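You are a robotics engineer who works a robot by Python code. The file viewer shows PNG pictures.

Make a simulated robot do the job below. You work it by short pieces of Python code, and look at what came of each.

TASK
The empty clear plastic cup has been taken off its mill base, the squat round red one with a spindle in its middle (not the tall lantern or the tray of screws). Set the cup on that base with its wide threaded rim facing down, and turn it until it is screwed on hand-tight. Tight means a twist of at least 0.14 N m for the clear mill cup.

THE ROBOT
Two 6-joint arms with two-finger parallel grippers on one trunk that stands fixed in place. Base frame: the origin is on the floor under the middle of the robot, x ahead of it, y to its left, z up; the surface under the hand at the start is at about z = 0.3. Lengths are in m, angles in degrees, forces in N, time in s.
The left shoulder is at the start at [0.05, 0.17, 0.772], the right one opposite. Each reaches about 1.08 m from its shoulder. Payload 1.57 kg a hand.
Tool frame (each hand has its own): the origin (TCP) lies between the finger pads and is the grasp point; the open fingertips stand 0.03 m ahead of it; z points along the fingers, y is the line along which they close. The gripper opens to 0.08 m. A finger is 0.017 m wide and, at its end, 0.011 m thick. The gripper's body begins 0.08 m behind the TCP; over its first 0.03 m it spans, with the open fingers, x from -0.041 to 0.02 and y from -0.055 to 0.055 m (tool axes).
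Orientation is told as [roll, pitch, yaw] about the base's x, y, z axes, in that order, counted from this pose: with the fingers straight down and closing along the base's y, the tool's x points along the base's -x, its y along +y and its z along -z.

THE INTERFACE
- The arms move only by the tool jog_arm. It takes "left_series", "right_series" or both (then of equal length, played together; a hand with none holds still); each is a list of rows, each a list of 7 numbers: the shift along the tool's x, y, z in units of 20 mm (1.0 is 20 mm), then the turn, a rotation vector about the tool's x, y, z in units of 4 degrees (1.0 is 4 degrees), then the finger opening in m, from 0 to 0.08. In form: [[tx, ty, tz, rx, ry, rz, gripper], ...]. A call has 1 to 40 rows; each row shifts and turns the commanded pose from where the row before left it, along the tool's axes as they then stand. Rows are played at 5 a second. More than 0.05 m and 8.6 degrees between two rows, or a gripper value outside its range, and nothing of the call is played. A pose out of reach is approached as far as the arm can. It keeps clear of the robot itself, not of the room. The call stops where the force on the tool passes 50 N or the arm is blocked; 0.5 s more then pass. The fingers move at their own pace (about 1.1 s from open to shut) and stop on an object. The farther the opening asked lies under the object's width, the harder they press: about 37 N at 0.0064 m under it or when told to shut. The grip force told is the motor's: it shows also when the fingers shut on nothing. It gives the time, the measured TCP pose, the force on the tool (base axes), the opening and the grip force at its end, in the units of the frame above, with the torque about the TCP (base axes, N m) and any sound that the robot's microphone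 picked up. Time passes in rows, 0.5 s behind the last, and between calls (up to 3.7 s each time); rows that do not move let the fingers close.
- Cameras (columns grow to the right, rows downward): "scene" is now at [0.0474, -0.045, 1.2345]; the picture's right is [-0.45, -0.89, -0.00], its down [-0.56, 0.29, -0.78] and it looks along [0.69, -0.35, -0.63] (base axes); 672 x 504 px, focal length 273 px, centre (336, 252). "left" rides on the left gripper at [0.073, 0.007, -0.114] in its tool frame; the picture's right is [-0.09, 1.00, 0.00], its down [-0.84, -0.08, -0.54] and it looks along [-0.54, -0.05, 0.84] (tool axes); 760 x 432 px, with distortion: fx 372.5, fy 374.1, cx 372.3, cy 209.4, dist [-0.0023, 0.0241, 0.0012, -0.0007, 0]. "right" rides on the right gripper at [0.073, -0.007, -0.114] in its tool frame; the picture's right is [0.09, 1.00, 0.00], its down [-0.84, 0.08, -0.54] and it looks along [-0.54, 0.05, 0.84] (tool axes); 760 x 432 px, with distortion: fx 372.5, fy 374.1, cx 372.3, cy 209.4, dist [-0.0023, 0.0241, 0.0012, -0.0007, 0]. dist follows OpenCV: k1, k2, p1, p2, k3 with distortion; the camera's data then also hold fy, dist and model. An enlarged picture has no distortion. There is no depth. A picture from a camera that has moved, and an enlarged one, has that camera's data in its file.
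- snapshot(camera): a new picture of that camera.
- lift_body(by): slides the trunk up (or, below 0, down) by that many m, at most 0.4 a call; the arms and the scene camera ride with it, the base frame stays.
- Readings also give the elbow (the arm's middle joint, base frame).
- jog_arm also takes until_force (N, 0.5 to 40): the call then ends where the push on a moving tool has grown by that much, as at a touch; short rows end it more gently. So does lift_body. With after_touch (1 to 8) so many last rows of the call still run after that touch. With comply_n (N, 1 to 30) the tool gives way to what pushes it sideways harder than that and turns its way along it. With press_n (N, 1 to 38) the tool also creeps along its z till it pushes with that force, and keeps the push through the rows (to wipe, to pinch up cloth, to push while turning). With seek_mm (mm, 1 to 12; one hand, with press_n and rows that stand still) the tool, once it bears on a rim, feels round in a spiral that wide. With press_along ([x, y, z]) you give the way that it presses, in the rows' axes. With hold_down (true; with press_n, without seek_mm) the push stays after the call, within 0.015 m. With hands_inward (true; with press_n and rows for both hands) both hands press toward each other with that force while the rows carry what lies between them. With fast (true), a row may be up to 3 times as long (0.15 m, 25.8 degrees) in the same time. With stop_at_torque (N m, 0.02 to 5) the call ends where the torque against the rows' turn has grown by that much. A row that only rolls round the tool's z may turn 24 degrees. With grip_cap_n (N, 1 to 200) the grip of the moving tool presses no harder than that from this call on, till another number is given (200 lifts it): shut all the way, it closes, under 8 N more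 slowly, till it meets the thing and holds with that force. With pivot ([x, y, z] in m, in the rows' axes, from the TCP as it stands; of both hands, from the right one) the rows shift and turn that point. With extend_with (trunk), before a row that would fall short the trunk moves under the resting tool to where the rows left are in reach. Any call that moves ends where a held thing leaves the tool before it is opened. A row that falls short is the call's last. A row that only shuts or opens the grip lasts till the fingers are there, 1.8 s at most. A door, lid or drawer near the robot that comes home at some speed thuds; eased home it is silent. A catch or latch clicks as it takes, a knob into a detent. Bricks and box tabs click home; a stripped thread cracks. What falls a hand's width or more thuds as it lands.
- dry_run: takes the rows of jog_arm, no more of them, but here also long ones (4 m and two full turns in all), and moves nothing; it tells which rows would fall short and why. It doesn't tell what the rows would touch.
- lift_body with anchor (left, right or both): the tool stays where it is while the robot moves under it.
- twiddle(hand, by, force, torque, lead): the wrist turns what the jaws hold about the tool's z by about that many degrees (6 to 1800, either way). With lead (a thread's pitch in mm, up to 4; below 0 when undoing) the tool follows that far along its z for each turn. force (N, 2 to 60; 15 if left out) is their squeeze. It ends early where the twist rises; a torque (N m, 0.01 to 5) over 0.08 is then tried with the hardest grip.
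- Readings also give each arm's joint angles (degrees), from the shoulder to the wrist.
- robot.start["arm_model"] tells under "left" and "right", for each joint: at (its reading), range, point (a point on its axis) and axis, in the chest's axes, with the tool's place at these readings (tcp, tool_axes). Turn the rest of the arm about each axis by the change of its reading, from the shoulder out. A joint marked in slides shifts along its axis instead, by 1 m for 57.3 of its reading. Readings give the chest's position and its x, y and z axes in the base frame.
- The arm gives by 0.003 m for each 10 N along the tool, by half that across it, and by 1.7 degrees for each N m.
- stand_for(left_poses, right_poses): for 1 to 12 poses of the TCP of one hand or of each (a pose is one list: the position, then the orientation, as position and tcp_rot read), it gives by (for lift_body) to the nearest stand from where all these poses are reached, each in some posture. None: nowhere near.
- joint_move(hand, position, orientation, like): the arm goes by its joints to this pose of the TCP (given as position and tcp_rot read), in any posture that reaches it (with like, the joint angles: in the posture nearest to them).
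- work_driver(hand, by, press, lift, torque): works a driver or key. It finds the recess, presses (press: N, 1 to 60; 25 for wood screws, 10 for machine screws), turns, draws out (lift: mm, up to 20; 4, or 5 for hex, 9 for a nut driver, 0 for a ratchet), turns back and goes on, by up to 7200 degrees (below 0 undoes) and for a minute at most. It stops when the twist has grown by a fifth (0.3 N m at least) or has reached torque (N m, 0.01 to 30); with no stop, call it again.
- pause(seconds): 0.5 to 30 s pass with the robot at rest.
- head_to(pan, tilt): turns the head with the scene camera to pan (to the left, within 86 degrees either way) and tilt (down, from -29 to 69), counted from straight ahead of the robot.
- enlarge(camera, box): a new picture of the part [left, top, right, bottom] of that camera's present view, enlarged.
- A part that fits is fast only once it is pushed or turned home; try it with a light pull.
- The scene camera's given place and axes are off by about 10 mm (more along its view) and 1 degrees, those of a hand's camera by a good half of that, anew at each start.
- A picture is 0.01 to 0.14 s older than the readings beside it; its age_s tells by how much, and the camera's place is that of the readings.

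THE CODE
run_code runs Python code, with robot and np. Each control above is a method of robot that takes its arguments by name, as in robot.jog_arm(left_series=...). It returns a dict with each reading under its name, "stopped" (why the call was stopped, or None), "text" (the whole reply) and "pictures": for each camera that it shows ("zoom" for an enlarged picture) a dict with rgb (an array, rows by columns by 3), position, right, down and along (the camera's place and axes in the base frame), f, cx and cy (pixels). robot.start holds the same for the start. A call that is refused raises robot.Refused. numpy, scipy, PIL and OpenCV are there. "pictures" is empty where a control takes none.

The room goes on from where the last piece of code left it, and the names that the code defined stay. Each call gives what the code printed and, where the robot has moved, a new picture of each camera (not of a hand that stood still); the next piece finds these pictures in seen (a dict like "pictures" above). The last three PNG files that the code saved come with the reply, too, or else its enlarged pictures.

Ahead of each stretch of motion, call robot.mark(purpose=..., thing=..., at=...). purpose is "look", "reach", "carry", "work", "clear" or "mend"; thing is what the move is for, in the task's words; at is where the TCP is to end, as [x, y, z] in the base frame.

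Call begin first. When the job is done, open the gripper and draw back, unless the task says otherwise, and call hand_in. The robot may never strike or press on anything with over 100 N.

Request:
begin()

```text
The code runs in /workdir/runs/start0.
time: 0.0
left_position: [0.7933, 0.1694, 0.5513]
left_tcp_rot: [0.1, 0.0, 0.0]
left_wrist_force: [-1.2, 1.1, -0.6]
left_ft_torque: [-0.01, -0.01, 0.02]
left_opening: 0.0802
left_grip_force: 0.2
left_joint angles: [0.0, 0.0, 8.9, 10.7, 0.0, -90.0, 0.0]
left_elbow: [0.6914, 0.168, 0.7716]
right_position: [0.3803, -0.5165, 0.5506]
right_tcp_rot: [-0.1, 0.0, 0.1]
right_wrist_force: [-0.5, 0.3, 0.2]
right_ft_torque: [-0.01, 0.01, 0.0]
right_opening: 0.0799
right_grip_force: 0.0
right_joint angles: [46.4, 0.0, 2.2, 2.2, 0.0, -90.0, -46.4]
right_elbow: [0.3091, -0.4433, 0.7713]
trunk travel left (down, up): [-0.277, 0.693]
chest position: [-0.0004, 0.0003, 0.7699]
chest axes: [[1.0, 0.0002, -0.0004], [-0.0002, 1.0, 0.0005], [0.0004, -0.0005, 1.0]]
head pan, tilt: [-27.0, 38.8]
at 0 s; pictures: scene, right, left
```

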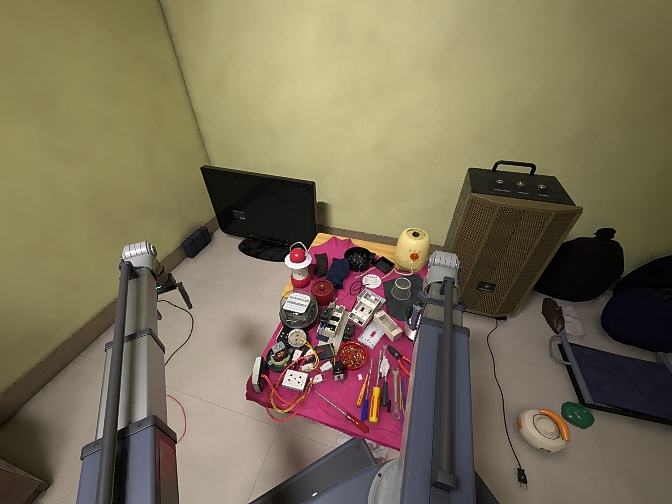

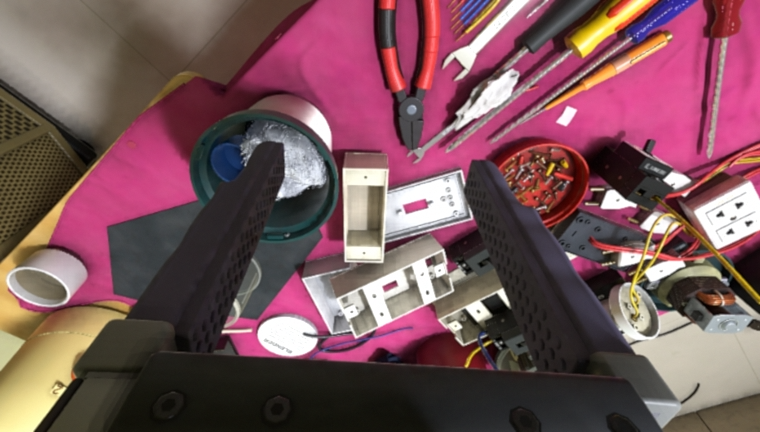

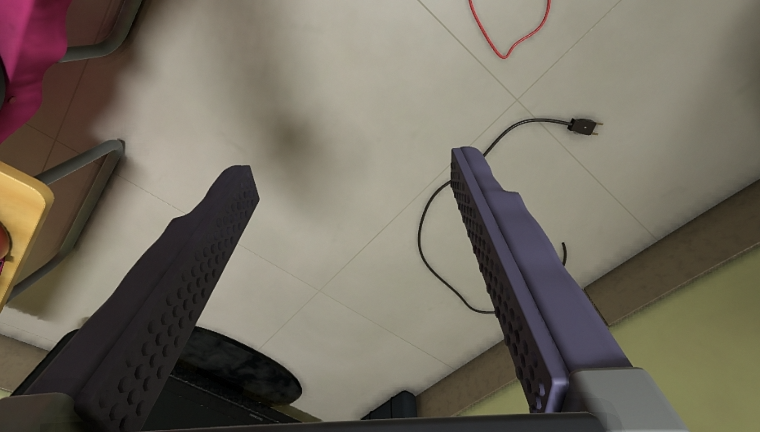

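```python
import numpy as np, cv2
from PIL import Image
print(robot.start.keys())
print(robot.start['arm_model'])
P=robot.start['pictures']
for k,v in P.items():
    print(k,{a:b for a,b in v.items() if a!='rgb'})
z1=robot.enlarge(camera='scene',box=[270,220,440,390])
z2=robot.enlarge(camera='scene',box=[295,265,351,321])
z3=robot.enlarge(camera='scene',box=[375,262,431,318])
for z in (z1,z2,z3):
    print({a:b for a,b in z['pictures']['zoom'].items() if a!='rgb'}, z['pictures']['zoom']['rgb'].shape)
```

```text
dict_keys(['stopped', 'text', 'time', 'left_position', 'left_tcp_rot', 'left_wrist_force', 'left_ft_torque', 'left_opening', 'left_grip_force', 'left_joint angles', 'left_elbow', 'right_position', 'right_tcp_rot', 'right_wrist_force', 'right_ft_torque', 'right_opening', 'right_grip_force', 'right_joint angles', 'right_elbow', 'trunk travel left (down, up)', 'chest position', 'chest axes', 'head pan, tilt', 'pictures', 'arm_model'])
{'left': {'at': [0.0, 0.0, 8.89, 10.74, 0.0, -90.0, 0.0], 'range': [[-107.0, 107.0], [0.0, 0.0], [0.0, 14.0], [0.0, 14.0], [-164.0, 164.0], [-115.0, 115.0], [-172.0, 172.0]], 'point': [[0.0497, 0.1703, -0.1094], [0.0497, 0.1704, 0.0006], [0.4849, 0.1704, 0.0008], [0.6923, 0.1704, 0.0009], [0.6923, 0.1704, 0.0009], [0.7923, 0.1704, 0.0009], [0.7923, 0.1703, -0.0641]], 'axis': [[-0.0004, 0.0005, 1.0], [0.0, 0.0, 0.0], [1.0, 0.0, 0.0004], [1.0, 0.0, 0.0004], [-1.0, 0.0, -0.0004], [0.0, -1.0, 0.0004], [-0.0003, 0.0004, 1.0]], 'slides': [False, False, True, True, False, False, False], 'tcp': [0.7923, 0.1703, -0.2191], 'tool_axes': [[-1.0, 0.0, -0.0003], [0.0, 1.0, -0.0004], [0.0003, -0.0004, -1.0]]}, 'right': {'at': [46.39, 0.0, 2.24, 2.24, 0.0, -89.97, -46.41], 'range': [[-107.0, 107.0], [0.0, 0.0], [0.0, 14.0], [0.0, 14.0], [-164.0, 164.0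], [-115.0, 115.0], [-172.0, 172.0]], 'point': [[0.0497, -0.1697, -0.1092], [0.0497, -0.1696, 0.0008], [0.2698, -0.4007, 0.001], [0.3105, -0.4434, 0.001], [0.3105, -0.4434, 0.001], [0.3795, -0.5159, 0.0011], [0.3795, -0.5159, -0.0639]], 'axis': [[0.0004, -0.0005, -1.0], [0.0, 0.0, 0.0], [0.6897, -0.7241, 0.0006], [0.6897, -0.7241, 0.0006], [0.6897, -0.7241, 0.0006], [-0.7241, -0.6897, 0.0], [0.0009, -0.0009, -1.0]], 'slides': [False, False, True, True, False, False, False], 'tcp': [0.3797, -0.516, -0.2189], 'tool_axes': [[-1.0, -0.0002, -0.0009], [-0.0002, 1.0, -0.0009], [0.0009, -0.0009, -1.0]]}}
scene {'position': array([ 0.0474, -0.045 ,  1.2345]), 'right': array([-4.545e-01, -8.907e-01, -2.000e-04]), 'down': array([-0.5583,  0.2851, -0.7791]), 'along': array([ 0.6941, -0.354 , -0.6269]), 'f': 273.4, 'cx': 336.0, 'cy': 252.0, 'age_s': 0.124}
right {'position': array([ 0.3078, -0.5233,  0.6647]), 'right': array([-9.270e-02,  9.957e-01, -5.000e-04]), 'down': array([0.8372, 0.0783, 0.5412]), 'along': array([ 0.5389,  0.0497, -0.8409]), 'f': 372.5, 'cx': 372.3, 'cy': 209.4, 'fy': 374.1, 'dist': array([-0.0023,  0.0241,  0.0012, -0.0007,  0.    ]), 'model': 'radial', 'age_s': 0.123}
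left {'position': array([0.7206, 0.177 , 0.6637]), 'right': array([0.0935, 0.9957, 0.0011]), 'down': array([ 0.8363, -0.0791,  0.5426]), 'along': array([ 0.5402, -0.0499, -0.84  ]), 'f': 372.5, 'cx': 372.3, 'cy': 209.4, 'fy': 374.1, 'dist': array([-0.0023,  0.0241,  0.0012, -0.0007,  0.    ]), 'model': 'radial', 'age_s': 0.112}
{'position': array([ 0.0474, -0.045 ,  1.2345]), 'right': array([-4.545e-01, -8.907e-01, -2.000e-04]), 'down': array([-0.5583,  0.2851, -0.7791]), 'along': array([ 0.6941, -0.354 , -0.6269]), 'f': 810.6, 'cx': 279.7, 'cy': 94.9, 'age_s': 0.124} (504, 672, 3)
{'position': array([ 0.0474, -0.045 ,  1.2345]), 'right': array([-4.545e-01, -8.907e-01, -2.000e-04]), 'down': array([-0.5583,  0.2851, -0.7791]), 'along': array([ 0.6941, -0.354 , -0.6269]), 'f': 2460.8, 'cx': 453.0, 'cy': -117.0, 'age_s': 0.124} (504, 672, 3)
{'position': array([ 0.0474, -0.045 ,  1.2345]), 'right': array([-4.545e-01, -8.907e-01, -2.000e-04]), 'down': array([-0.5583,  0.2851, -0.7791]), 'along': array([ 0.6941, -0.354 , -0.6269]), 'f': 2460.8, 'cx': -267.0, 'cy': -90.0, 'age_s': 0.124} (504, 672, 3)
at 0 s; pictures: 002_zoom.png, 003_zoom.png, 004_zoom.png
```

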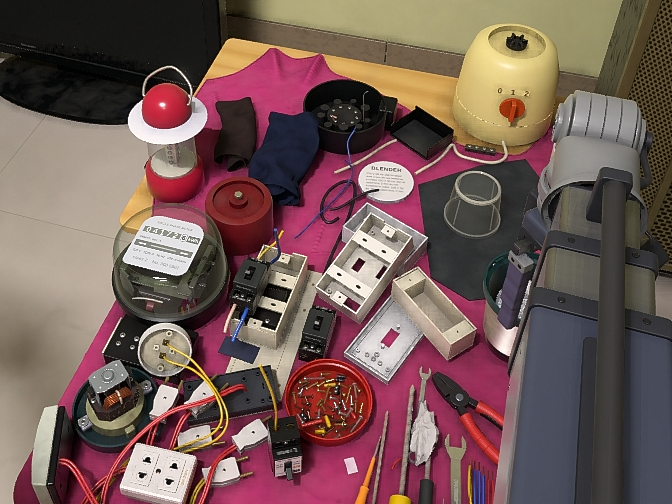

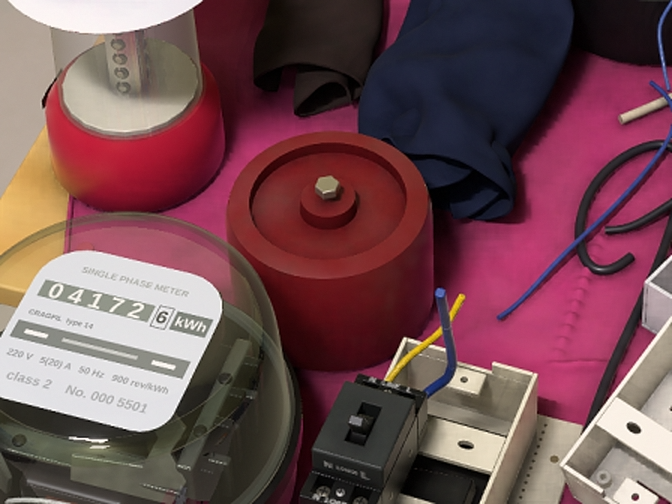

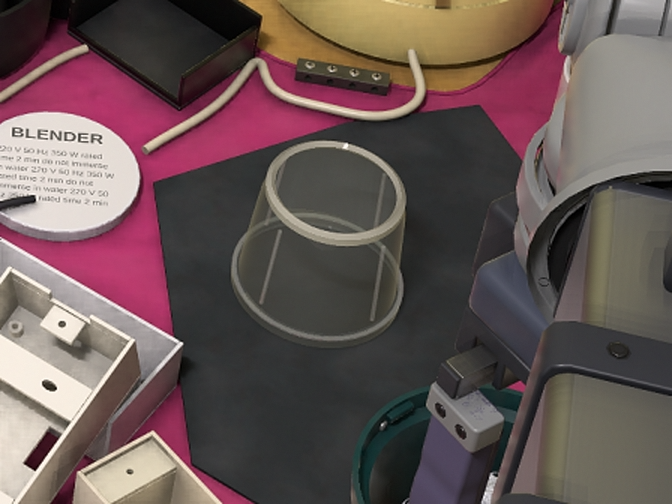

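```python
def ray(c,u,v):
    if 'dist' in c:
        K=np.array([[c['f'],0,c['cx']],[0,c.get('fy',c['f']),c['cy']],[0,0,1]])
        x,y=cv2.undistortPoints(np.array([[[u,v]]],float),K,np.array(c['dist']))[0,0]
    else:
        x,y=(u-c['cx'])/c['f'],(v-c['cy'])/c.get('fy',c['f'])
    d=x*np.array(c['right'])+y*np.array(c['down'])+np.array(c['along'])
    return np.array(c['position']),d/np.linalg.norm(d)
def hit(c,u,v,z):
    p,d=ray(c,u,v); return p+d*(z-p[2])/d[2]
def proj(c,X):
    X=np.atleast_2d(X)-np.array(c['position'])
    Y=np.stack([X@c['right'],X@c['down'],X@c['along']],1)
    if 'dist' in c:
        K=np.array([[c['f'],0,c['cx']],[0,c.get('fy',c['f']),c['cy']],[0,0,1]])
        return cv2.projectPoints(Y,np.zeros(3),np.zeros(3),K,np.array(c['dist']))[0][:,0]
    return np.stack([c['cx']+c['f']*Y[:,0]/Y[:,2],c['cy']+c.get('fy',c['f'])*Y[:,1]/Y[:,2]],1)
def tri(obs):
    A=np.zeros((3,3));b=np.zeros(3);R=[]
    for c,u,v in obs:
        p,d=ray(c,u,v);M=np.eye(3)-np.outer(d,d);A+=M;b+=M@p;R.append((p,M))
    X=np.linalg.solve(A,b)
    return X,[round(float(np.linalg.norm(M@(X-p))),4) for p,M in R]
Z1,Z2,Z3=[z['pictures']['zoom'] for z in (z1,z2,z3)]
np.set_printoptions(precision=4,suppress=True)
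for n,p in dict(l=(231,275),r=(404,290),t=(318,211),b=(318,347)).items(): print('cup bottom',n,hit(Z3,*p,0.3))
for n,p in dict(b=(340,370)).items(): print('base bottom',n,hit(Z2,*p,0.3))
r1=robot.enlarge(camera='right',box=[160,200,400,380])['pictures']['zoom']
r2=robot.enlarge(camera='right',box=[330,260,570,432])['pictures']['zoom']
s4=robot.enlarge(camera='scene',box=[320,310,420,410])['pictures']['zoom']
```

```text
cup bottom l [ 0.701  -0.6642  0.3   ]
cup bottom r [ 0.6526 -0.7364  0.3   ]
cup bottom t [ 0.7173 -0.7319  0.3   ]
cup bottom b [ 0.642 -0.674  0.3  ]
base bottom b [ 0.7706 -0.3521  0.3   ]
at 0 s; pictures: 005_zoom.png, 006_zoom.png, 007_zoom.png
```

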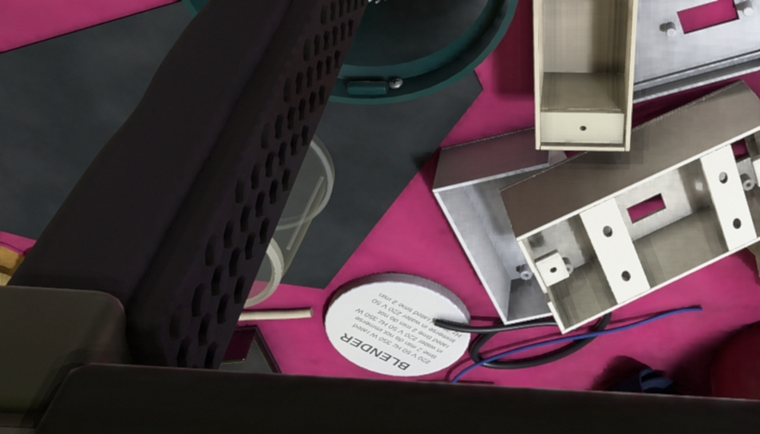

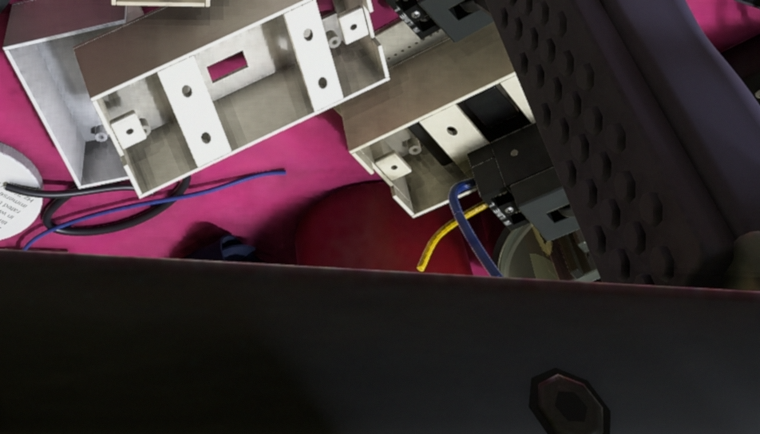

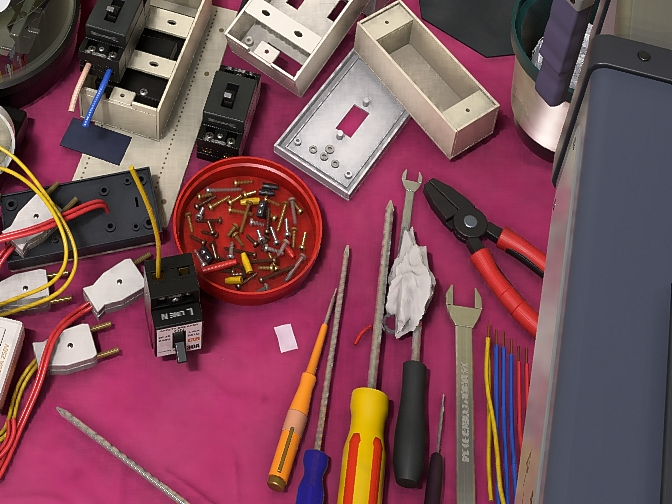

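```python
R0=P['right'];S0=P['scene']
for n,o in dict(paper=[(s4,286,338),(R0,567,116)],bluewire=[(Z2,500,318),(r2,284,171)],cable=[(Z3,148,151),(r1,312,314)],tab=[(Z3,129,471),(r1,583,128)],pivot=[(s4,470,222),(R0,411,108)],yel=[(Z2,462,296),(r2,421,270)],sheetcorner=[(Z3,155,182),(r1,325,288)],hole=[(Z3,62,324),(r1,553,270)]).items():
    print(n,*tri(o))
for n,z in (('cup',Z3),('base',Z2)):
    Image.fromarray(z['rgb']).crop((190,100,470,390)).resize((1120,1160),Image.BICUBIC).save(n+'.png')
```

```text
paper [ 0.413  -0.3265  0.3186] [0.0054, 0.0054]
bluewire [ 0.7491 -0.4281  0.3042] [0.0106, 0.0106]
cable [ 0.789  -0.6697  0.294 ] [0.0115, 0.0115]
tab [ 0.575  -0.5112  0.3552] [0.0106, 0.0106]
pivot [ 0.4144 -0.4784  0.3409] [0.0074, 0.0074]
yel [ 0.6967 -0.3798  0.3993] [0.0092, 0.0092]
sheetcorner [ 0.7689 -0.6611  0.2911] [0.0123, 0.0123]
hole [ 0.6505 -0.5209  0.3706] [0.0108, 0.0108]
at 0 s; pictures: cup.png, base.png
```

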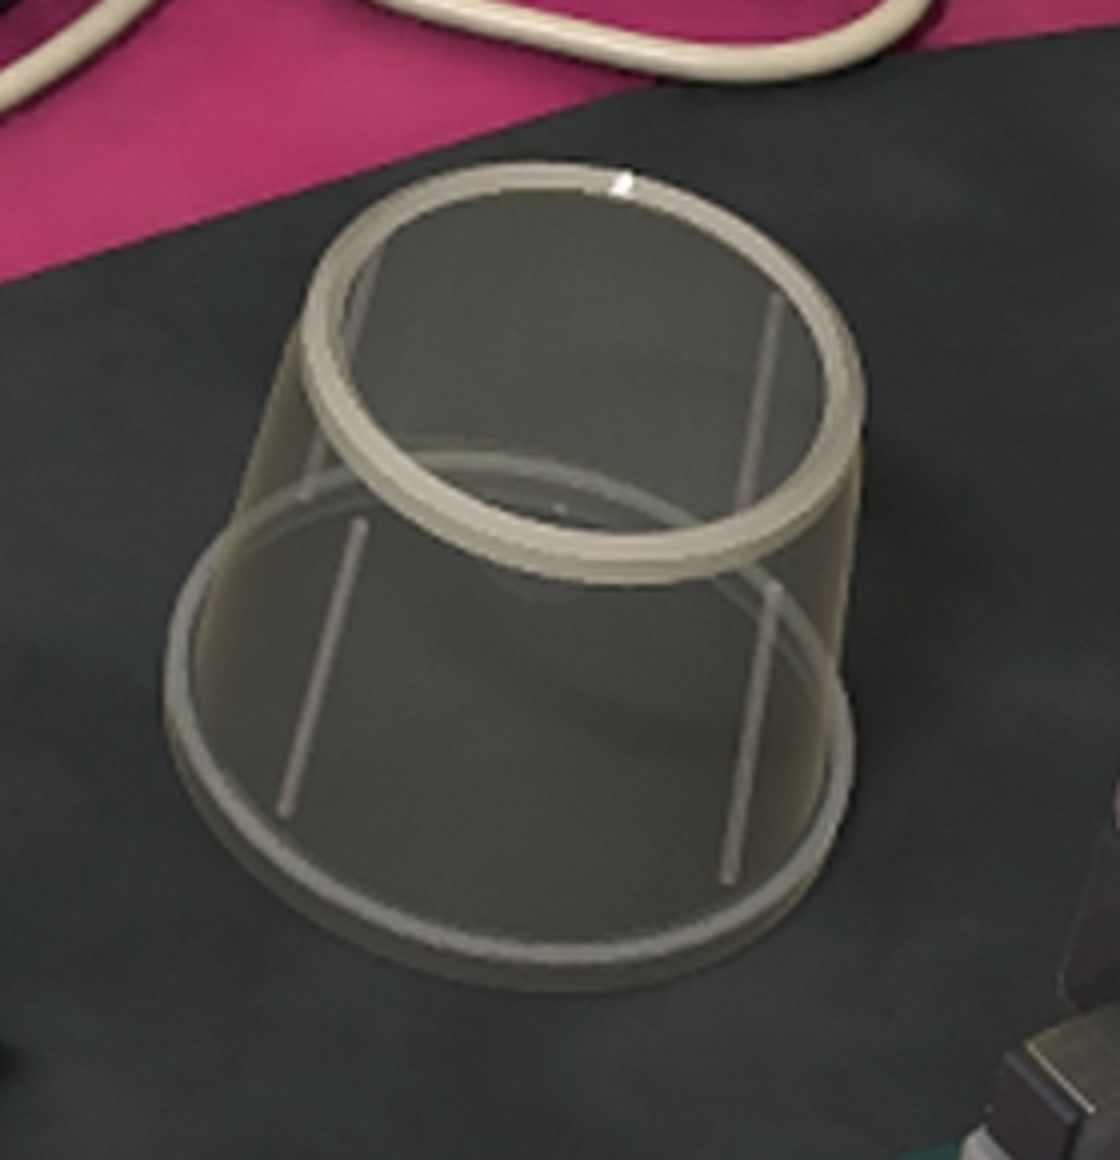

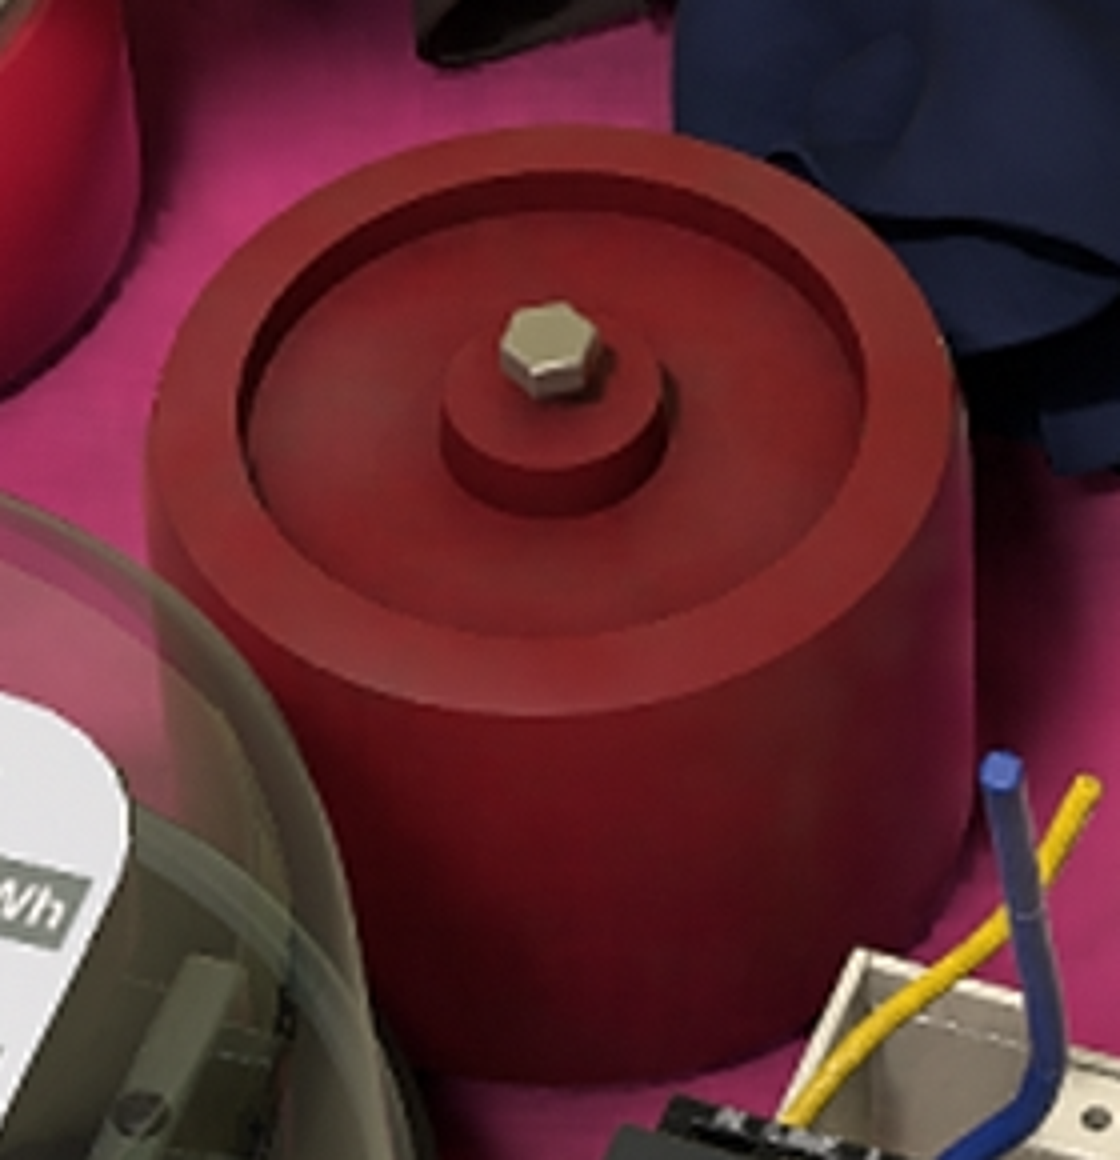

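```python
from scipy.optimize import least_squares
def circ(c,pts,z):
    X=np.array([hit(c,u,v,z) for u,v in pts])[:,:2]
    f=lambda p:np.linalg.norm(X-p[:2],axis=1)-p[2]
    s=least_squares(f,[*X.mean(0),0.04]);return s.x,np.abs(s.fun).max()
cv=lambda L:[(190+u/4,100+v/4) for u,v in L]
cup_rim_top=cv([(165,680),(200,560),(300,480),(450,450),(855,760),(780,895),(570,965),(380,930),(240,830)])
cup_rim_bot=cv([(570,993),(380,958),(250,875),(700,975),(800,905)])
cup_top=cv([(303,320),(340,235),(420,180),(530,162),(700,195),(820,285),(864,385)])
cup_top_in=cv([(343,310),(400,222),(530,190),(700,225),(826,390),(770,495),(630,532),(450,478)])
base_top=cv([(157,440),(220,270),(400,150),(570,122),(800,182),(920,295),(953,400),(880,585),(720,685),(530,716),(330,672),(210,575)])
base_in=cv([(237,420),(290,285),(420,195),(560,170),(740,215),(866,390),(800,545),(660,622),(540,637),(380,600),(270,515)])
base_bot=cv([(450,1075),(600,1085),(750,1050),(925,940),(965,860)])
print('cup rim bot',circ(Z3,cup_rim_bot,0.3))
for z in (0.304,0.308):print('cup rim top',z,circ(Z3,cup_rim_top,z))
for z in (0.35,0.36,0.37,0.38):print('cup top',z,circ(Z3,cup_top,z),circ(Z3,cup_top_in,z))
print('base bot',circ(Z2,base_bot,0.3))
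for z in (0.35,0.36,0.37,0.38):print('base top',z,circ(Z2,base_top,z),circ(Z2,base_in,z))
sa=robot.enlarge(camera='scene',box=[110,230,210,320])['pictures']['zoom']
sb=robot.enlarge(camera='scene',box=[395,245,475,345])['pictures']['zoom']
sc=robot.enlarge(camera='scene',box=[270,235,370,335])['pictures']['zoom']
```

```text
cup rim bot (array([ 0.676 , -0.6987,  0.0427]), np.float64(0.0003643150334847675))
cup rim top 0.304 (array([ 0.6781, -0.7002,  0.0436]), np.float64(0.0009408114547240498))
cup rim top 0.308 (array([ 0.6754, -0.6974,  0.0434]), np.float64(0.0009367671281057671))
cup top 0.35 (array([ 0.6901, -0.7129,  0.0346]), np.float64(0.0003326794874905503)) (array([ 0.6897, -0.7127,  0.03  ]), np.float64(0.0004489812845039527))
cup top 0.36 (array([ 0.6828, -0.7053,  0.0342]), np.float64(0.0003289182721868747)) (array([ 0.6825, -0.7052,  0.0297]), np.float64(0.00044390518201946685))
cup top 0.37 (array([ 0.6755, -0.6978,  0.0338]), np.float64(0.0003251570569488757)) (array([ 0.6752, -0.6976,  0.0294]), np.float64(0.0004388290795823424))
cup top 0.38 (array([ 0.6683, -0.6902,  0.0334]), np.float64(0.0003213958416191376)) (array([ 0.6679, -0.6901,  0.029 ]), np.float64(0.00043375297706220797))
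base bot (array([ 0.8175, -0.371 ,  0.0514]), np.float64(0.0007188254229319527))
base top 0.35 (array([ 0.8304, -0.3754,  0.0496]), np.float64(0.0008588882847897147)) (array([ 0.8324, -0.3761,  0.0393]), np.float64(0.0006409619886436901))
base top 0.36 (array([ 0.8215, -0.3717,  0.0491]), np.float64(0.0008491778460067989)) (array([ 0.8235, -0.3724,  0.0388]), np.float64(0.00063371538533534))
base top 0.37 (array([ 0.8127, -0.368 ,  0.0485]), np.float64(0.0008394674073767677)) (array([ 0.8146, -0.3687,  0.0384]), np.float64(0.0006264687820562442))
base top 0.38 (array([ 0.8038, -0.3642,  0.048 ]), np.float64(0.0008297569685994655)) (array([ 0.8057, -0.3649,  0.0379]), np.float64(0.0006192221786913699))
at 0 s; pictures: 008_zoom.png, 009_zoom.png, 010_zoom.png
```

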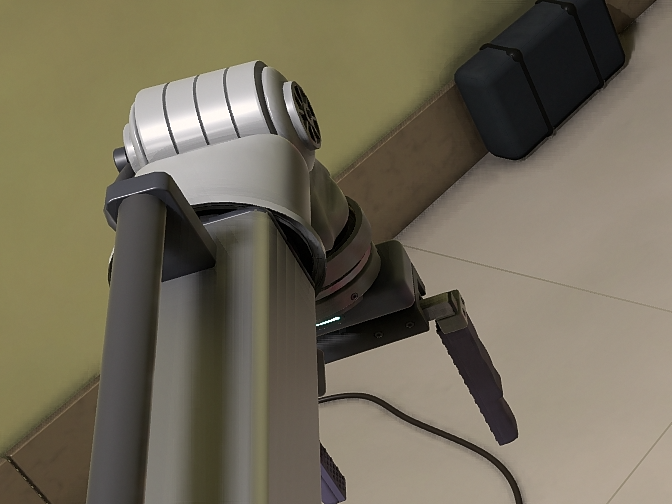

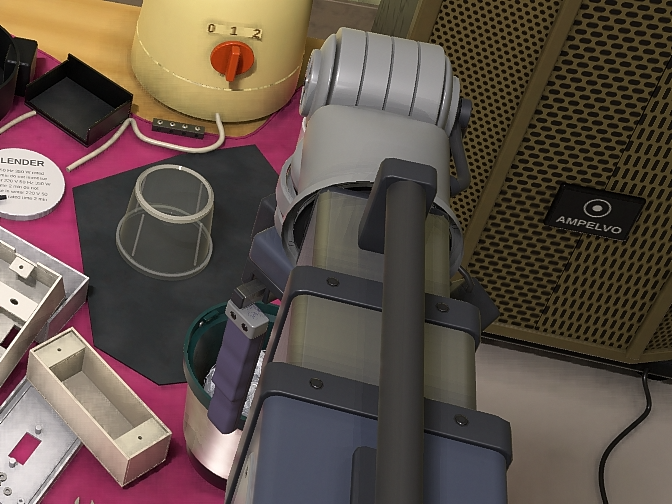

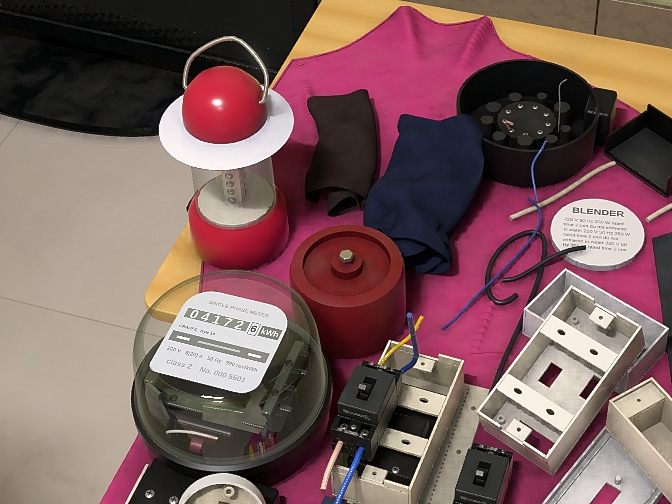

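```python
print('lantern foot',hit(sc,238,238,0.3))
for z in (0.45,0.48,0.5,0.52):print(' lantern top',z,hit(sc,225,38,z),'shade',hit(sc,226,125,z-0.07))
print('blender front foot',hit(sb,215,122,0.3),hit(sb,135,60,0.3),hit(sb,300,70,0.3))
for z in (0.45,0.48,0.5):print(' blender top',z,hit(Z1,517,42,z))
print('speaker floor corners',hit(S0,508,320,0),hit(S0,465,312,0))
for z in (0.6,0.7,0.8):print(' speaker top',z,hit(S0,470,193,z),hit(S0,582,208,z),hit(S0,468,168,z))
print('meter',hit(sc,230,400,0.3),[hit(sc,228,340,z) for z in (0.38,0.4,0.42)])
print(robot.dry_run(right_series=[[0,0,1,0,0,0,0.08]]*9)['text'])
print(robot.dry_run(right_series=[[-14.8,-9.1,0,0,0,0,0.08],[0,0,0,0,0,-15,0.08],[0,0,8.5,0,0,0,0.08]])['text'])
print(robot.stand_for(right_poses=[[0.676,-0.699,0.38,0,0,60]]))
```

```text
lantern foot [ 0.9535 -0.3164  0.3   ]
 lantern top 0.45 [ 1.063  -0.3589  0.45  ] shade [ 1.0229 -0.3381  0.38  ]
 lantern top 0.48 [ 1.0241 -0.3469  0.48  ] shade [ 0.9887 -0.3279  0.41  ]
 lantern top 0.5 [ 0.9983 -0.3389  0.5   ] shade [ 0.9659 -0.321   0.43  ]
 lantern top 0.52 [ 0.9724 -0.3309  0.52  ] shade [ 0.943  -0.3141  0.45  ]
blender front foot [ 0.7861 -0.8473  0.3   ] [ 0.9016 -0.8345  0.3   ] [ 0.8096 -0.9788  0.3   ]
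 blender top 0.45 [ 0.861  -0.9074  0.45  ]
 blender top 0.48 [ 0.8299 -0.8745  0.48  ]
 blender top 0.5 [ 0.8091 -0.8525  0.5   ]
speaker floor corners [ 0.4524 -1.3135  0.    ] [ 0.5999 -1.146   0.    ]
 speaker top 0.6 [ 0.8657 -1.2232  0.6   ] [ 0.5217 -1.5643  0.6   ] [ 1.1052 -1.4718  0.6   ]
 speaker top 0.7 [ 0.7368 -1.0375  0.7   ] [ 0.4469 -1.3249  0.7   ] [ 0.9384 -1.2469  0.7   ]
 speaker top 0.8 [ 0.6078 -0.8518  0.8   ] [ 0.3722 -1.0854  0.8   ] [ 0.7717 -1.022   0.8   ]
meter [ 0.7772 -0.2406  0.3   ] [array([ 0.7718, -0.244 ,  0.38  ]), array([ 0.7548, -0.2394,  0.4   ]), array([ 0.7379, -0.2347,  0.42  ])]
right hand would fall short: row 1, 2, 3, 4, 5, 6, 7, 8, 9 (row 1: the arm can't take that pose from this posture; short by 0.02 m and 0.0 degrees; no clear posture reaches the last pose from here; with extend_with the robot looks for a place from which the rows are in reach)
right hand would fall short: row 3 (row 3: the arm can't take that pose from this posture; short by 0.17 m and 0.0 degrees; no clear posture reaches the last pose from here; with extend_with the robot looks for a place from which the rows are in reach)
{'stopped': None, 'text': 'by: None', 'by': None, 'pictures': {}}
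at 0 s; pictures: scene
```

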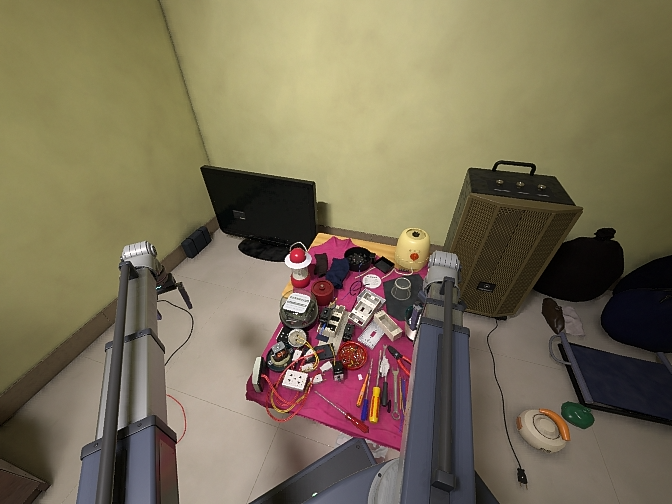

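```python
for z in (0.5506,0.53,0.50,0.48,0.4506,0.43,0.42,0.4006,0.39,0.38,0.37,0.3506):
    print(z,robot.stand_for(right_poses=[[0.676,-0.699,z,0,0,60]])['text'],robot.stand_for(right_poses=[[0.815,-0.369,z,0,0,150]])['text'])
for dz in (0.05,0.1,0.25,0.5): print(dz,robot.dry_run(right_series=[[0,0,dz,0,0,0,0.08]])['text'])
import inspect
print([m for m in dir(robot) if not m.startswith('_')])
try: print(inspect.signature(robot.jog_arm), robot.jog_arm.__doc__)
except Exception as e: print(e)
```

```text
0.5506 by: None by: 0.0
0.53 by: None by: None
0.5 by: None by: None
0.48 by: None by: None
0.4506 by: None by: -0.1
0.43 by: None by: None
0.42 by: None by: None
0.4006 by: None by: None
0.39 by: None by: None
0.38 by: None by: None
0.37 by: None by: None
0.3506 by: None by: -0.2
0.05 every row is in reach
0.1 every row is in reach
0.25 right hand would fall short: row 1 (row 1: the arm can't take that pose from this posture; short by 0.005 m and 0.0 degrees; no clear posture reaches the last pose from here; with extend_with the robot looks for a place from which the rows are in reach)
0.5 right hand would fall short: row 1 (row 1: the arm can't take that pose from this posture; short by 0.01 m and 0.0 degrees; no clear posture reaches the last pose from here; with extend_with the robot looks for a place from which the rows are in reach)
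['Refused', 'start']
(**given) None
at 0 s; pictures: scene
```

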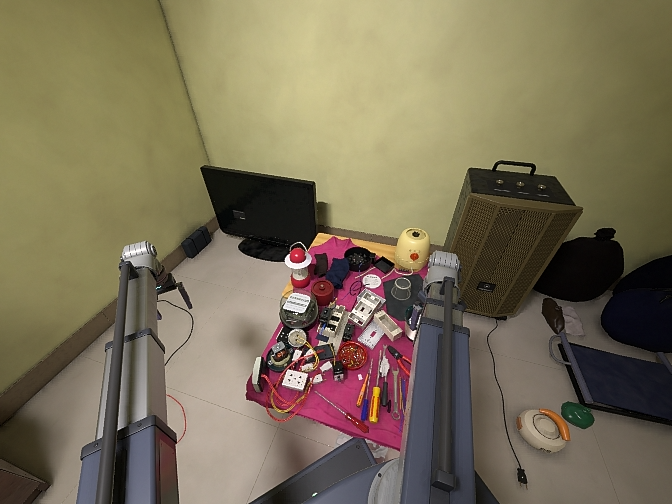

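```python
for yaw in (0,30,60,90,120,-40):
    print(yaw,[robot.stand_for(right_poses=[[0.05+d*0.763,-0.17-d*0.646,0.5506,0,0,yaw]])['by'] for d in (0.7,0.76,0.78,0.8,0.82,0.84,0.86)])
for d in (0.8,0.82,0.85,0.88,0.9):
    x,y=0.05+d*0.763,-0.17-d*0.646
    print(d,robot.dry_run(right_series=[[-(x-0.3803)/0.02,(y+0.5165)/0.02,0,0,0,-15,0.08]])['text'])
try: print(robot.dry_run(right_series=[[0,0,2,0,0,0,0.08]],extend_with='trunk')['text'])
except Exception as e: print('E',e)
print(robot.dry_run(right_series=[[0,0,-0.5,0,0,0,0.08]])['text'])
```

```text
0 [0.0, 0.0, 0.0, 0.0, None, None, None]
30 [0.0, 0.0, 0.0, 0.0, None, None, None]
60 [0.0, 0.0, 0.0, 0.0, None, None, None]
90 [0.0, 0.0, 0.0, 0.0, None, None, None]
120 [0.0, 0.0, 0.0, 0.0, None, None, None]
-40 [0.0, 0.0, 0.0, 0.0, None, None, None]
0.8 every row is in reach
0.82 every row is in reach
0.85 every row is in reach
0.88 right hand would fall short: row 1 (row 1: joint 2, 3 at its end (1 is at the shoulder); short by 0.007 m and 1.0 degrees; no clear posture reaches the last pose from here; with extend_with the robot looks for a place from which the rows are in reach)
0.9 right hand would fall short: row 1 (row 1: joint 2, 3 at its end (1 is at the shoulder); short by 0.026 m and 3.0 degrees; no clear posture reaches the last pose from here; with extend_with the robot looks for a place from which the rows are in reach)
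right hand would fall short: row 1 (row 1: the arm can't take that pose from this posture; short by 0.04 m and 0.0 degrees; no clear posture reaches the last pose from here; with extend_with the robot looks for a place from which the rows are in reach)
right hand would fall short: row 1 (row 1: the arm can't take that pose from this posture; short by 0.01 m and 0.0 degrees; no clear posture reaches the last pose from here; with extend_with the robot looks for a place from which the rows are in reach)
at 0 s; pictures: scene
```

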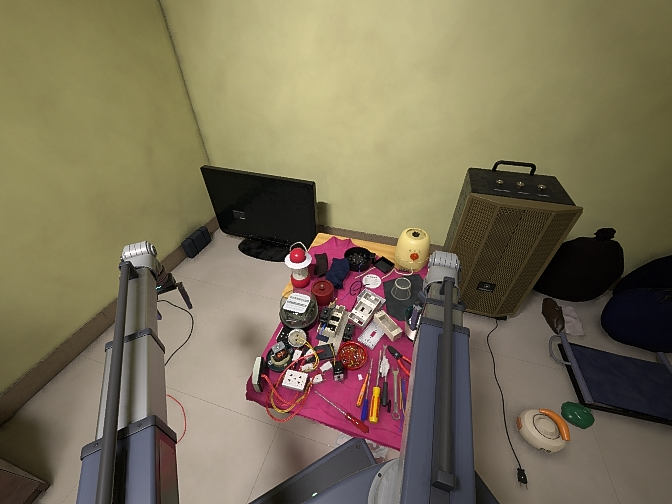

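```python
from scipy.spatial.transform import Rotation as Rot
RD=np.diag([-1.,1,-1])
def Rof(rpy): return Rot.from_euler('xyz',rpy,degrees=True).as_matrix()@RD
def rows_to(p0,rpy0,p1,rpy1,g,vmax=0.04,wmax=8.0,n=None):
    p0,p1,rpy0,rpy1=map(lambda a:np.array(a,float),(p0,p1,rpy0,rpy1))
    if n is None:
        n=int(np.ceil(max(np.linalg.norm(p1-p0)/vmax,np.abs(rpy1-rpy0).max()/wmax)*1.5)); n=max(n,2)
    t=np.linspace(0,1,n+1); s=3*t**2-2*t**3
    rows=[]
    for a,b in zip(s[:-1],s[1:]):
        Ra=Rof(rpy0+(rpy1-rpy0)*a);Rb=Rof(rpy0+(rpy1-rpy0)*b)
        d=Ra.T@((p1-p0)*(b-a))/0.02
        w=Rot.from_matrix(Ra.T@Rb).as_rotvec(degrees=True)/4
        rows.append([*map(float,d),*map(float,w),g])
    return rows
def show(r):
    print({k:r[k] for k in r if k.startswith('right') or k in('time','stopped','chest position')})
views=[]
def keep(r,name):
    c=r['pictures'].get('right') or robot.snapshot(camera='right')['pictures']['right']
    views.append(dict(name=name,cam=c,p=np.array(r['right_position']),rpy=np.array(r['right_tcp_rot'])))
keep(robot.start,'start')
st=robot.start
robot.mark(purpose='reach',thing='clear plastic cup',at=[0.676,-0.699,0.38])
rows=rows_to(st['right_position'],st['right_tcp_rot'],[0.585,-0.643,0.535],[0,0,35],0.08)
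r=robot.jog_arm(right_series=rows); print(r['text']); keep(r,'mid')
```

```text
time: 1.4
left_position: [0.7936, 0.1692, 0.5513]
left_tcp_rot: [0.2, 0.1, 0.0]
left_wrist_force: [-1.8, 0.7, 0.1]
left_ft_torque: [0.0, -0.01, -0.01]
left_opening: 0.0802
left_grip_force: 0.1
left_joint angles: [0.0, 0.0, 8.9, 10.7, 0.0, -90.0, 0.0]
left_elbow: [0.6914, 0.168, 0.7716]
right_position: [0.4089, -0.5333, 0.5505]
right_tcp_rot: [0.1, 0.2, 4.9]
right_wrist_force: [-0.5, 0.3, 0.6]
right_ft_torque: [-0.01, 0.02, -0.02]
right_opening: 0.0799
right_grip_force: 0.0
right_joint angles: [45.4, 0.0, 3.2, 3.2, 0.0, -90.1, -50.2]
right_elbow: [0.3375, -0.464, 0.7702]
right hand out of reach, approached as far as the arm can: row 3 (row 3: the arm can't take that pose from this posture; short by 0.019 m and 3.0 degrees)
right joints allow a turn about the tool's z of: [220.0, -120.0]
trunk travel left (down, up): [-0.277, 0.693]
chest position: [-0.0004, 0.0003, 0.7699]
chest axes: [[1.0, 0.0, -0.0004], [0.0, 1.0, 0.0005], [0.0004, -0.0005, 1.0]]
head pan, tilt: [-27.0, 38.8]
at 1 s; pictures: scene, right
```

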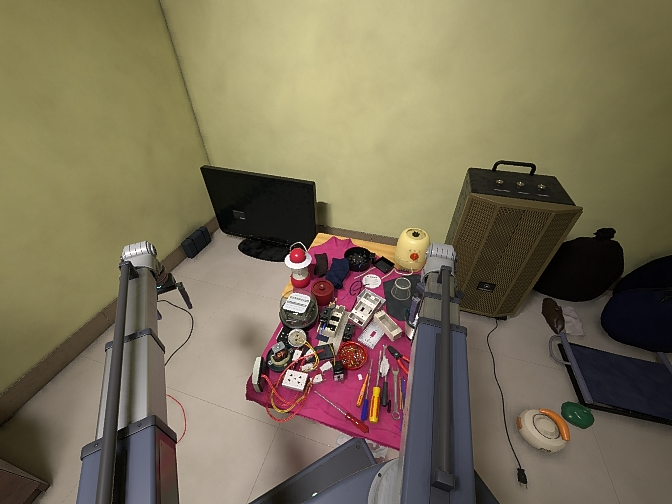

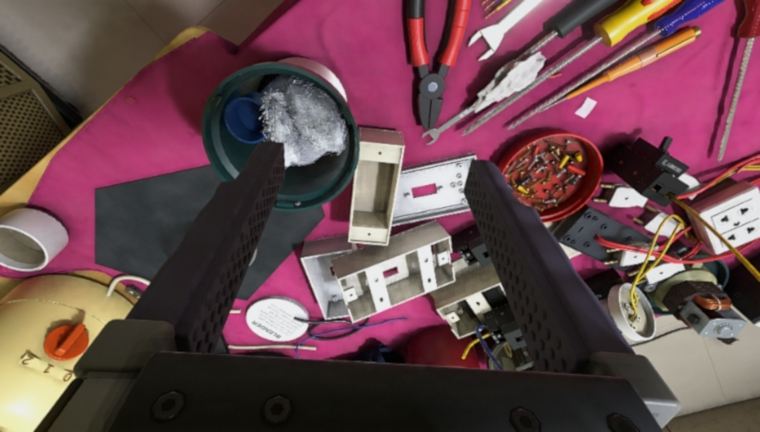

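```python
def go(r,xy,yaw,g,**kw):
    p0=np.array(r['right_position']);p1=np.array([xy[0],xy[1],p0[2]])
    k={a:kw.pop(a) for a in ('vmax','wmax','n') if a in kw}
    rows=rows_to(p0,r['right_tcp_rot'],p1,[0,0,yaw],g,**k)
    d=robot.dry_run(right_series=rows)['text']
    if 'every row' not in d: raise RuntimeError(d)
    return robot.jog_arm(right_series=rows,**kw)
r=go(r,[0.60,-0.652],38,0.08); print(r['text']); keep(r,'mid2')
```

```text
time: 3.6
left_position: [0.7937, 0.1691, 0.5511]
left_tcp_rot: [0.2, 0.1, 0.0]
left_wrist_force: [-0.7, -0.5, 0.1]
left_ft_torque: [-0.04, 0.01, 0.01]
left_opening: 0.0802
left_grip_force: 0.2
left_joint angles: [0.0, 0.0, 8.9, 10.7, 0.0, -90.0, 0.0]
left_elbow: [0.6914, 0.168, 0.7716]
right_position: [0.5997, -0.6533, 0.5506]
right_tcp_rot: [-0.1, -0.3, 38.1]
right_wrist_force: [-0.2, -0.2, 0.9]
right_ft_torque: [-0.01, -0.02, 0.05]
right_opening: 0.0799
right_grip_force: 0.0
right_joint angles: [41.4, 0.0, 9.5, 9.5, 0.3, -89.8, -79.4]
right_elbow: [0.5248, -0.5863, 0.7731]
right joints allow a turn about the tool's z of: [0.0, 0.0]
trunk travel left (down, up): [-0.277, 0.693]
chest position: [-0.0002, 0.0002, 0.7699]
chest axes: [[1.0, 0.0, -0.0007], [0.0, 1.0, 0.0007], [0.0007, -0.0007, 1.0]]
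head pan, tilt: [-27.0, 38.8]
at 4 s; pictures: scene, right
```

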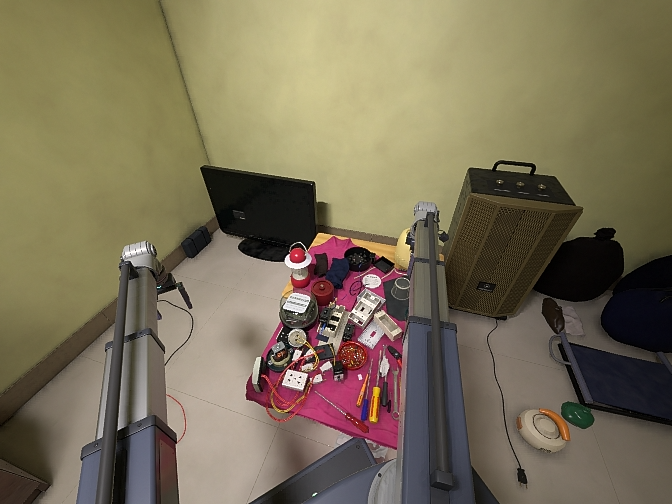

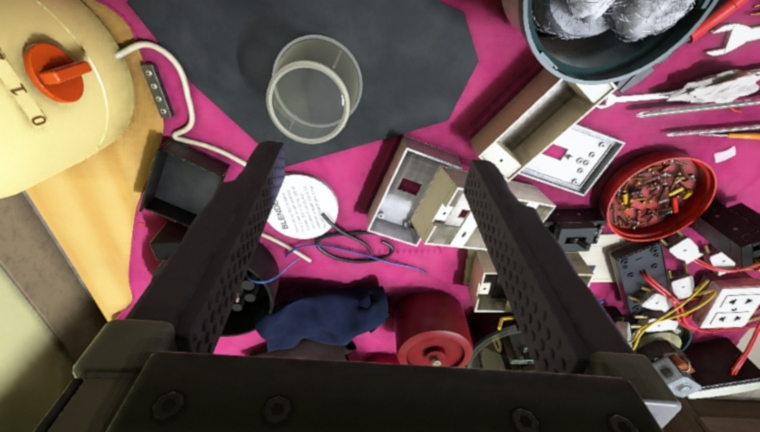

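```python
c3=robot.enlarge(camera='right',box=[215,25,415,150])['pictures']['zoom']
b3=robot.enlarge(camera='right',box=[355,275,515,375])['pictures']['zoom']
M3=views[-1]['cam']
print({a:b for a,b in c3.items() if a!='rgb'})
for n,o in dict(paper=[(R0,567,116),(M3,725,154)],bluewire=[(r2,284,171),(M3,427,271)],cable=[(r1,312,314),(M3,310,260)],tab=[(r1,583,128),(M3,502,161)],sheetcorner=[(r1,325,288),(M3,283,167)]).items():
    print(n,*tri(o))
```

```text
{'position': array([ 0.5466, -0.703 ,  0.6623]), 'right': array([-0.6858,  0.7278, -0.0009]), 'down': array([0.6088, 0.5744, 0.5472]), 'along': array([ 0.3988,  0.3746, -0.837 ]), 'f': 1298.8, 'cx': 579.2, 'cy': 640.6, 'age_s': 0.105}
paper [ 0.4143 -0.3148  0.2947] [0.0001, 0.0001]
bluewire [ 0.7392 -0.4244  0.3003] [0.0005, 0.0005]
cable [ 0.7051 -0.6161  0.3977] [0.0415, 0.0415]
tab [ 0.5748 -0.5074  0.3402] [0.0008, 0.0008]
sheetcorner [ 0.7467 -0.6488  0.2972] [0.0008, 0.0008]
at 4 s; pictures: 101_zoom.png, 102_zoom.png
```

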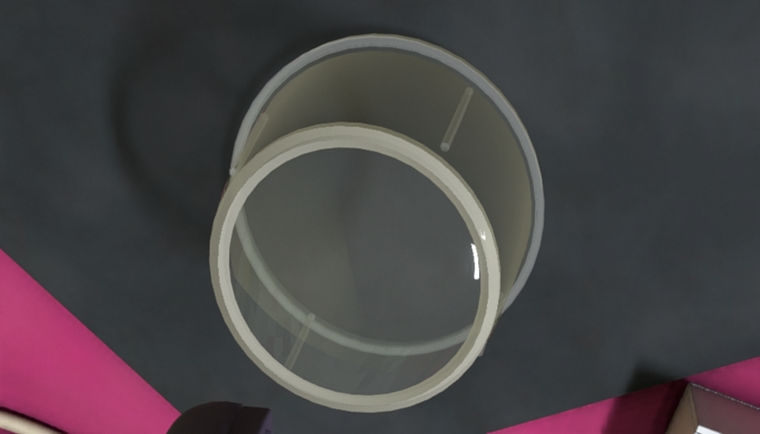

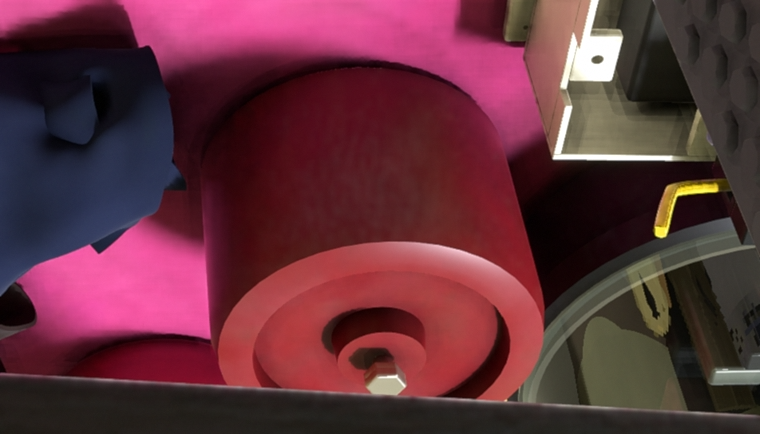

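```python
ctop_in=[(231,250),(245,200),(290,161),(340,148),(400,160),(450,197),(478,250),(481,290),(465,340),(425,380),(365,395),(300,380),(255,335),(235,290)]
ctop_out=[(209,260),(222,320),(270,380),(320,405),(370,412),(430,398),(475,355),(499,290)]
crim=[(232,160),(250,105),(300,55),(375,34),(450,50),(510,105),(540,165),(544,210),(532,270)]
for z in (0.297,0.30,0.305): print('rim',z,circ(c3,crim,z))
for z in (0.355,0.36,0.365,0.37,0.375): print('top',z,circ(c3,ctop_in,z),circ(c3,ctop_out,z))
btop=[(218,350),(235,305),(290,265),(380,242),(460,252),(520,285),(544,335),(530,380)]
bbot=[(203,150),(230,112),(290,78),(360,66),(430,76),(480,105)]
print('bbot',circ(b3,bbot,0.298))
for z in (0.355,0.36,0.365,0.37): print('btop',z,circ(b3,btop,z))
# SIFT matches between the hand views
sift=cv2.SIFT_create(4000,contrastThreshold=0.02)
def feats(img):
    g=cv2.cvtColor(cv2.resize(img,None,fx=2,fy=2,interpolation=cv2.INTER_CUBIC),cv2.COLOR_RGB2GRAY)
    m=np.full(g.shape,255,np.uint8)
    for poly in ([(255,135),(292,138),(290,190),(230,350),(455,345),(475,360),(560,365),(460,195),(462,152),(497,152),(560,215),(640,345),(690,410),(690,432),(30,432),(110,315),(215,180)],):
        pass
    cv2.fillPoly(m,[2*np.array([(255,135),(292,138),(290,190),(230,350),(560,365),(458,195),(462,152),(497,152),(560,215),(640,345),(690,410),(690,432),(30,432),(110,315),(215,180)])],0)
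    k,d=sift.detectAndCompute(g,m)
    return np.array([p.pt for p in k])/2-0.25,d
def match(a,b,tol=0.004):
    for v in (a,b):
        if 'k' not in v: v['k'],v['d']=feats(v['cam']['rgb'])
    ms=cv2.BFMatcher().knnMatch(a['d'],b['d'],k=2);out=[]
    for m,n in ms:
        if m.distance<0.75*n.distance:
            pa,pb=a['k'][m.queryIdx],b['k'][m.trainIdx]
            X,e=tri([(a['cam'],*pa),(b['cam'],*pb)])
            if e[0]<tol and 0.27<X[2]<0.5: out.append((pa,pb,X,e[0]))
    return out
for i,j in ((0,2),(1,2)):
    m=match(views[i],views[j]);print(i,j,len(m),np.median([x[3] for x in m]),np.sort([x[2][2] for x in m]).round(3))
```

```text
rim 0.297 (array([ 0.6521, -0.6762,  0.0431]), np.float64(0.00046853797894506194))
rim 0.3 (array([ 0.6513, -0.6764,  0.0427]), np.float64(0.00046469014455886165))
rim 0.305 (array([ 0.6498, -0.6768,  0.0421]), np.float64(0.0004582770871730535))
top 0.355 (array([ 0.6542, -0.6753,  0.0299]), np.float64(0.0007299726215490819)) (array([ 0.6547, -0.6757,  0.0345]), np.float64(0.000384695860352946))
top 0.36 (array([ 0.6524, -0.6757,  0.0294]), np.float64(0.0007180954225664421)) (array([ 0.6529, -0.6761,  0.0339]), np.float64(0.0003784365719499763))
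top 0.365 (array([ 0.6507, -0.6762,  0.0289]), np.float64(0.0007062182235952792)) (array([ 0.6512, -0.6766,  0.0333]), np.float64(0.00037217728352547524))
top 0.37 (array([ 0.6489, -0.6766,  0.0284]), np.float64(0.000694341024570163)) (array([ 0.6494, -0.677 ,  0.0328]), np.float64(0.00036591799521423773))
top 0.375 (array([ 0.6472, -0.6771,  0.0279]), np.float64(0.0006824638255785095)) (array([ 0.6476, -0.6775,  0.0322]), np.float64(0.00035965870672161754))
bbot (array([ 0.7967, -0.3573,  0.0506]), np.float64(0.00016417579269523142))
btop 0.355 (array([ 0.8033, -0.3476,  0.0493]), np.float64(0.0004948615894519032))
btop 0.36 (array([ 0.7991, -0.3534,  0.0485]), np.float64(0.00048680982206570494))
btop 0.365 (array([ 0.7949, -0.3592,  0.0477]), np.float64(0.0004787580545509776))
btop 0.37 (array([ 0.7908, -0.365 ,  0.0469]), np.float64(0.00047070628699191763))
0 2 23 0.0004 [0.297 0.3   0.305 0.305 0.306 0.306 0.307 0.308 0.308 0.31  0.31  0.311
 0.313 0.315 0.316 0.319 0.332 0.337 0.341 0.341 0.341 0.345 0.398]
1 2 43 0.0002 [0.292 0.296 0.297 0.297 0.297 0.3   0.3   0.301 0.301 0.301 0.301 0.302
 0.303 0.304 0.305 0.305 0.306 0.306 0.307 0.309 0.309 0.31  0.31  0.31
 0.312 0.314 0.314 0.315 0.316 0.316 0.316 0.318 0.319 0.319 0.332 0.332
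 0.337 0.346 0.359 0.41  0.411 0.414 0.417]
at 4 s; pictures: none, as the robot has not moved
```

```python
robot.mark(purpose='reach',thing='clear plastic cup',at=[0.651,-0.676,0.375])
r=go(r,[0.651,-0.676],75,0.08); show(r); keep(r,'overcup')
c4=robot.enlarge(camera='right',box=[270,0,470,125])['pictures']['zoom']
fL=robot.enlarge(camera='right',box=[215,120,335,200])['pictures']['zoom']
fR=robot.enlarge(camera='right',box=[425,135,545,215])['pictures']['zoom']
```

```text
{'stopped': None, 'time': 5.4, 'right_position': [0.6508, -0.6762, 0.5504], 'right_tcp_rot': [0.1, 0.1, 74.8], 'right_wrist_force': [-0.5, 0.0, 0.1], 'right_ft_torque': [-0.02, -0.01, 0.02], 'right_opening': 0.0799, 'right_grip_force': 0.0, 'right_joint angles': [40.0, 0.0, 11.0, 11.0, -0.1, -90.0, -114.9], 'right_elbow': [0.5727, -0.6108, 0.774], "right joints allow a turn about the tool's z of": [0.0, 0.0], 'chest position': [-0.0002, 0.0002, 0.7699]}
at 5 s; pictures: scene, right, 106_zoom.png, 107_zoom.png, 108_zoom.png
```

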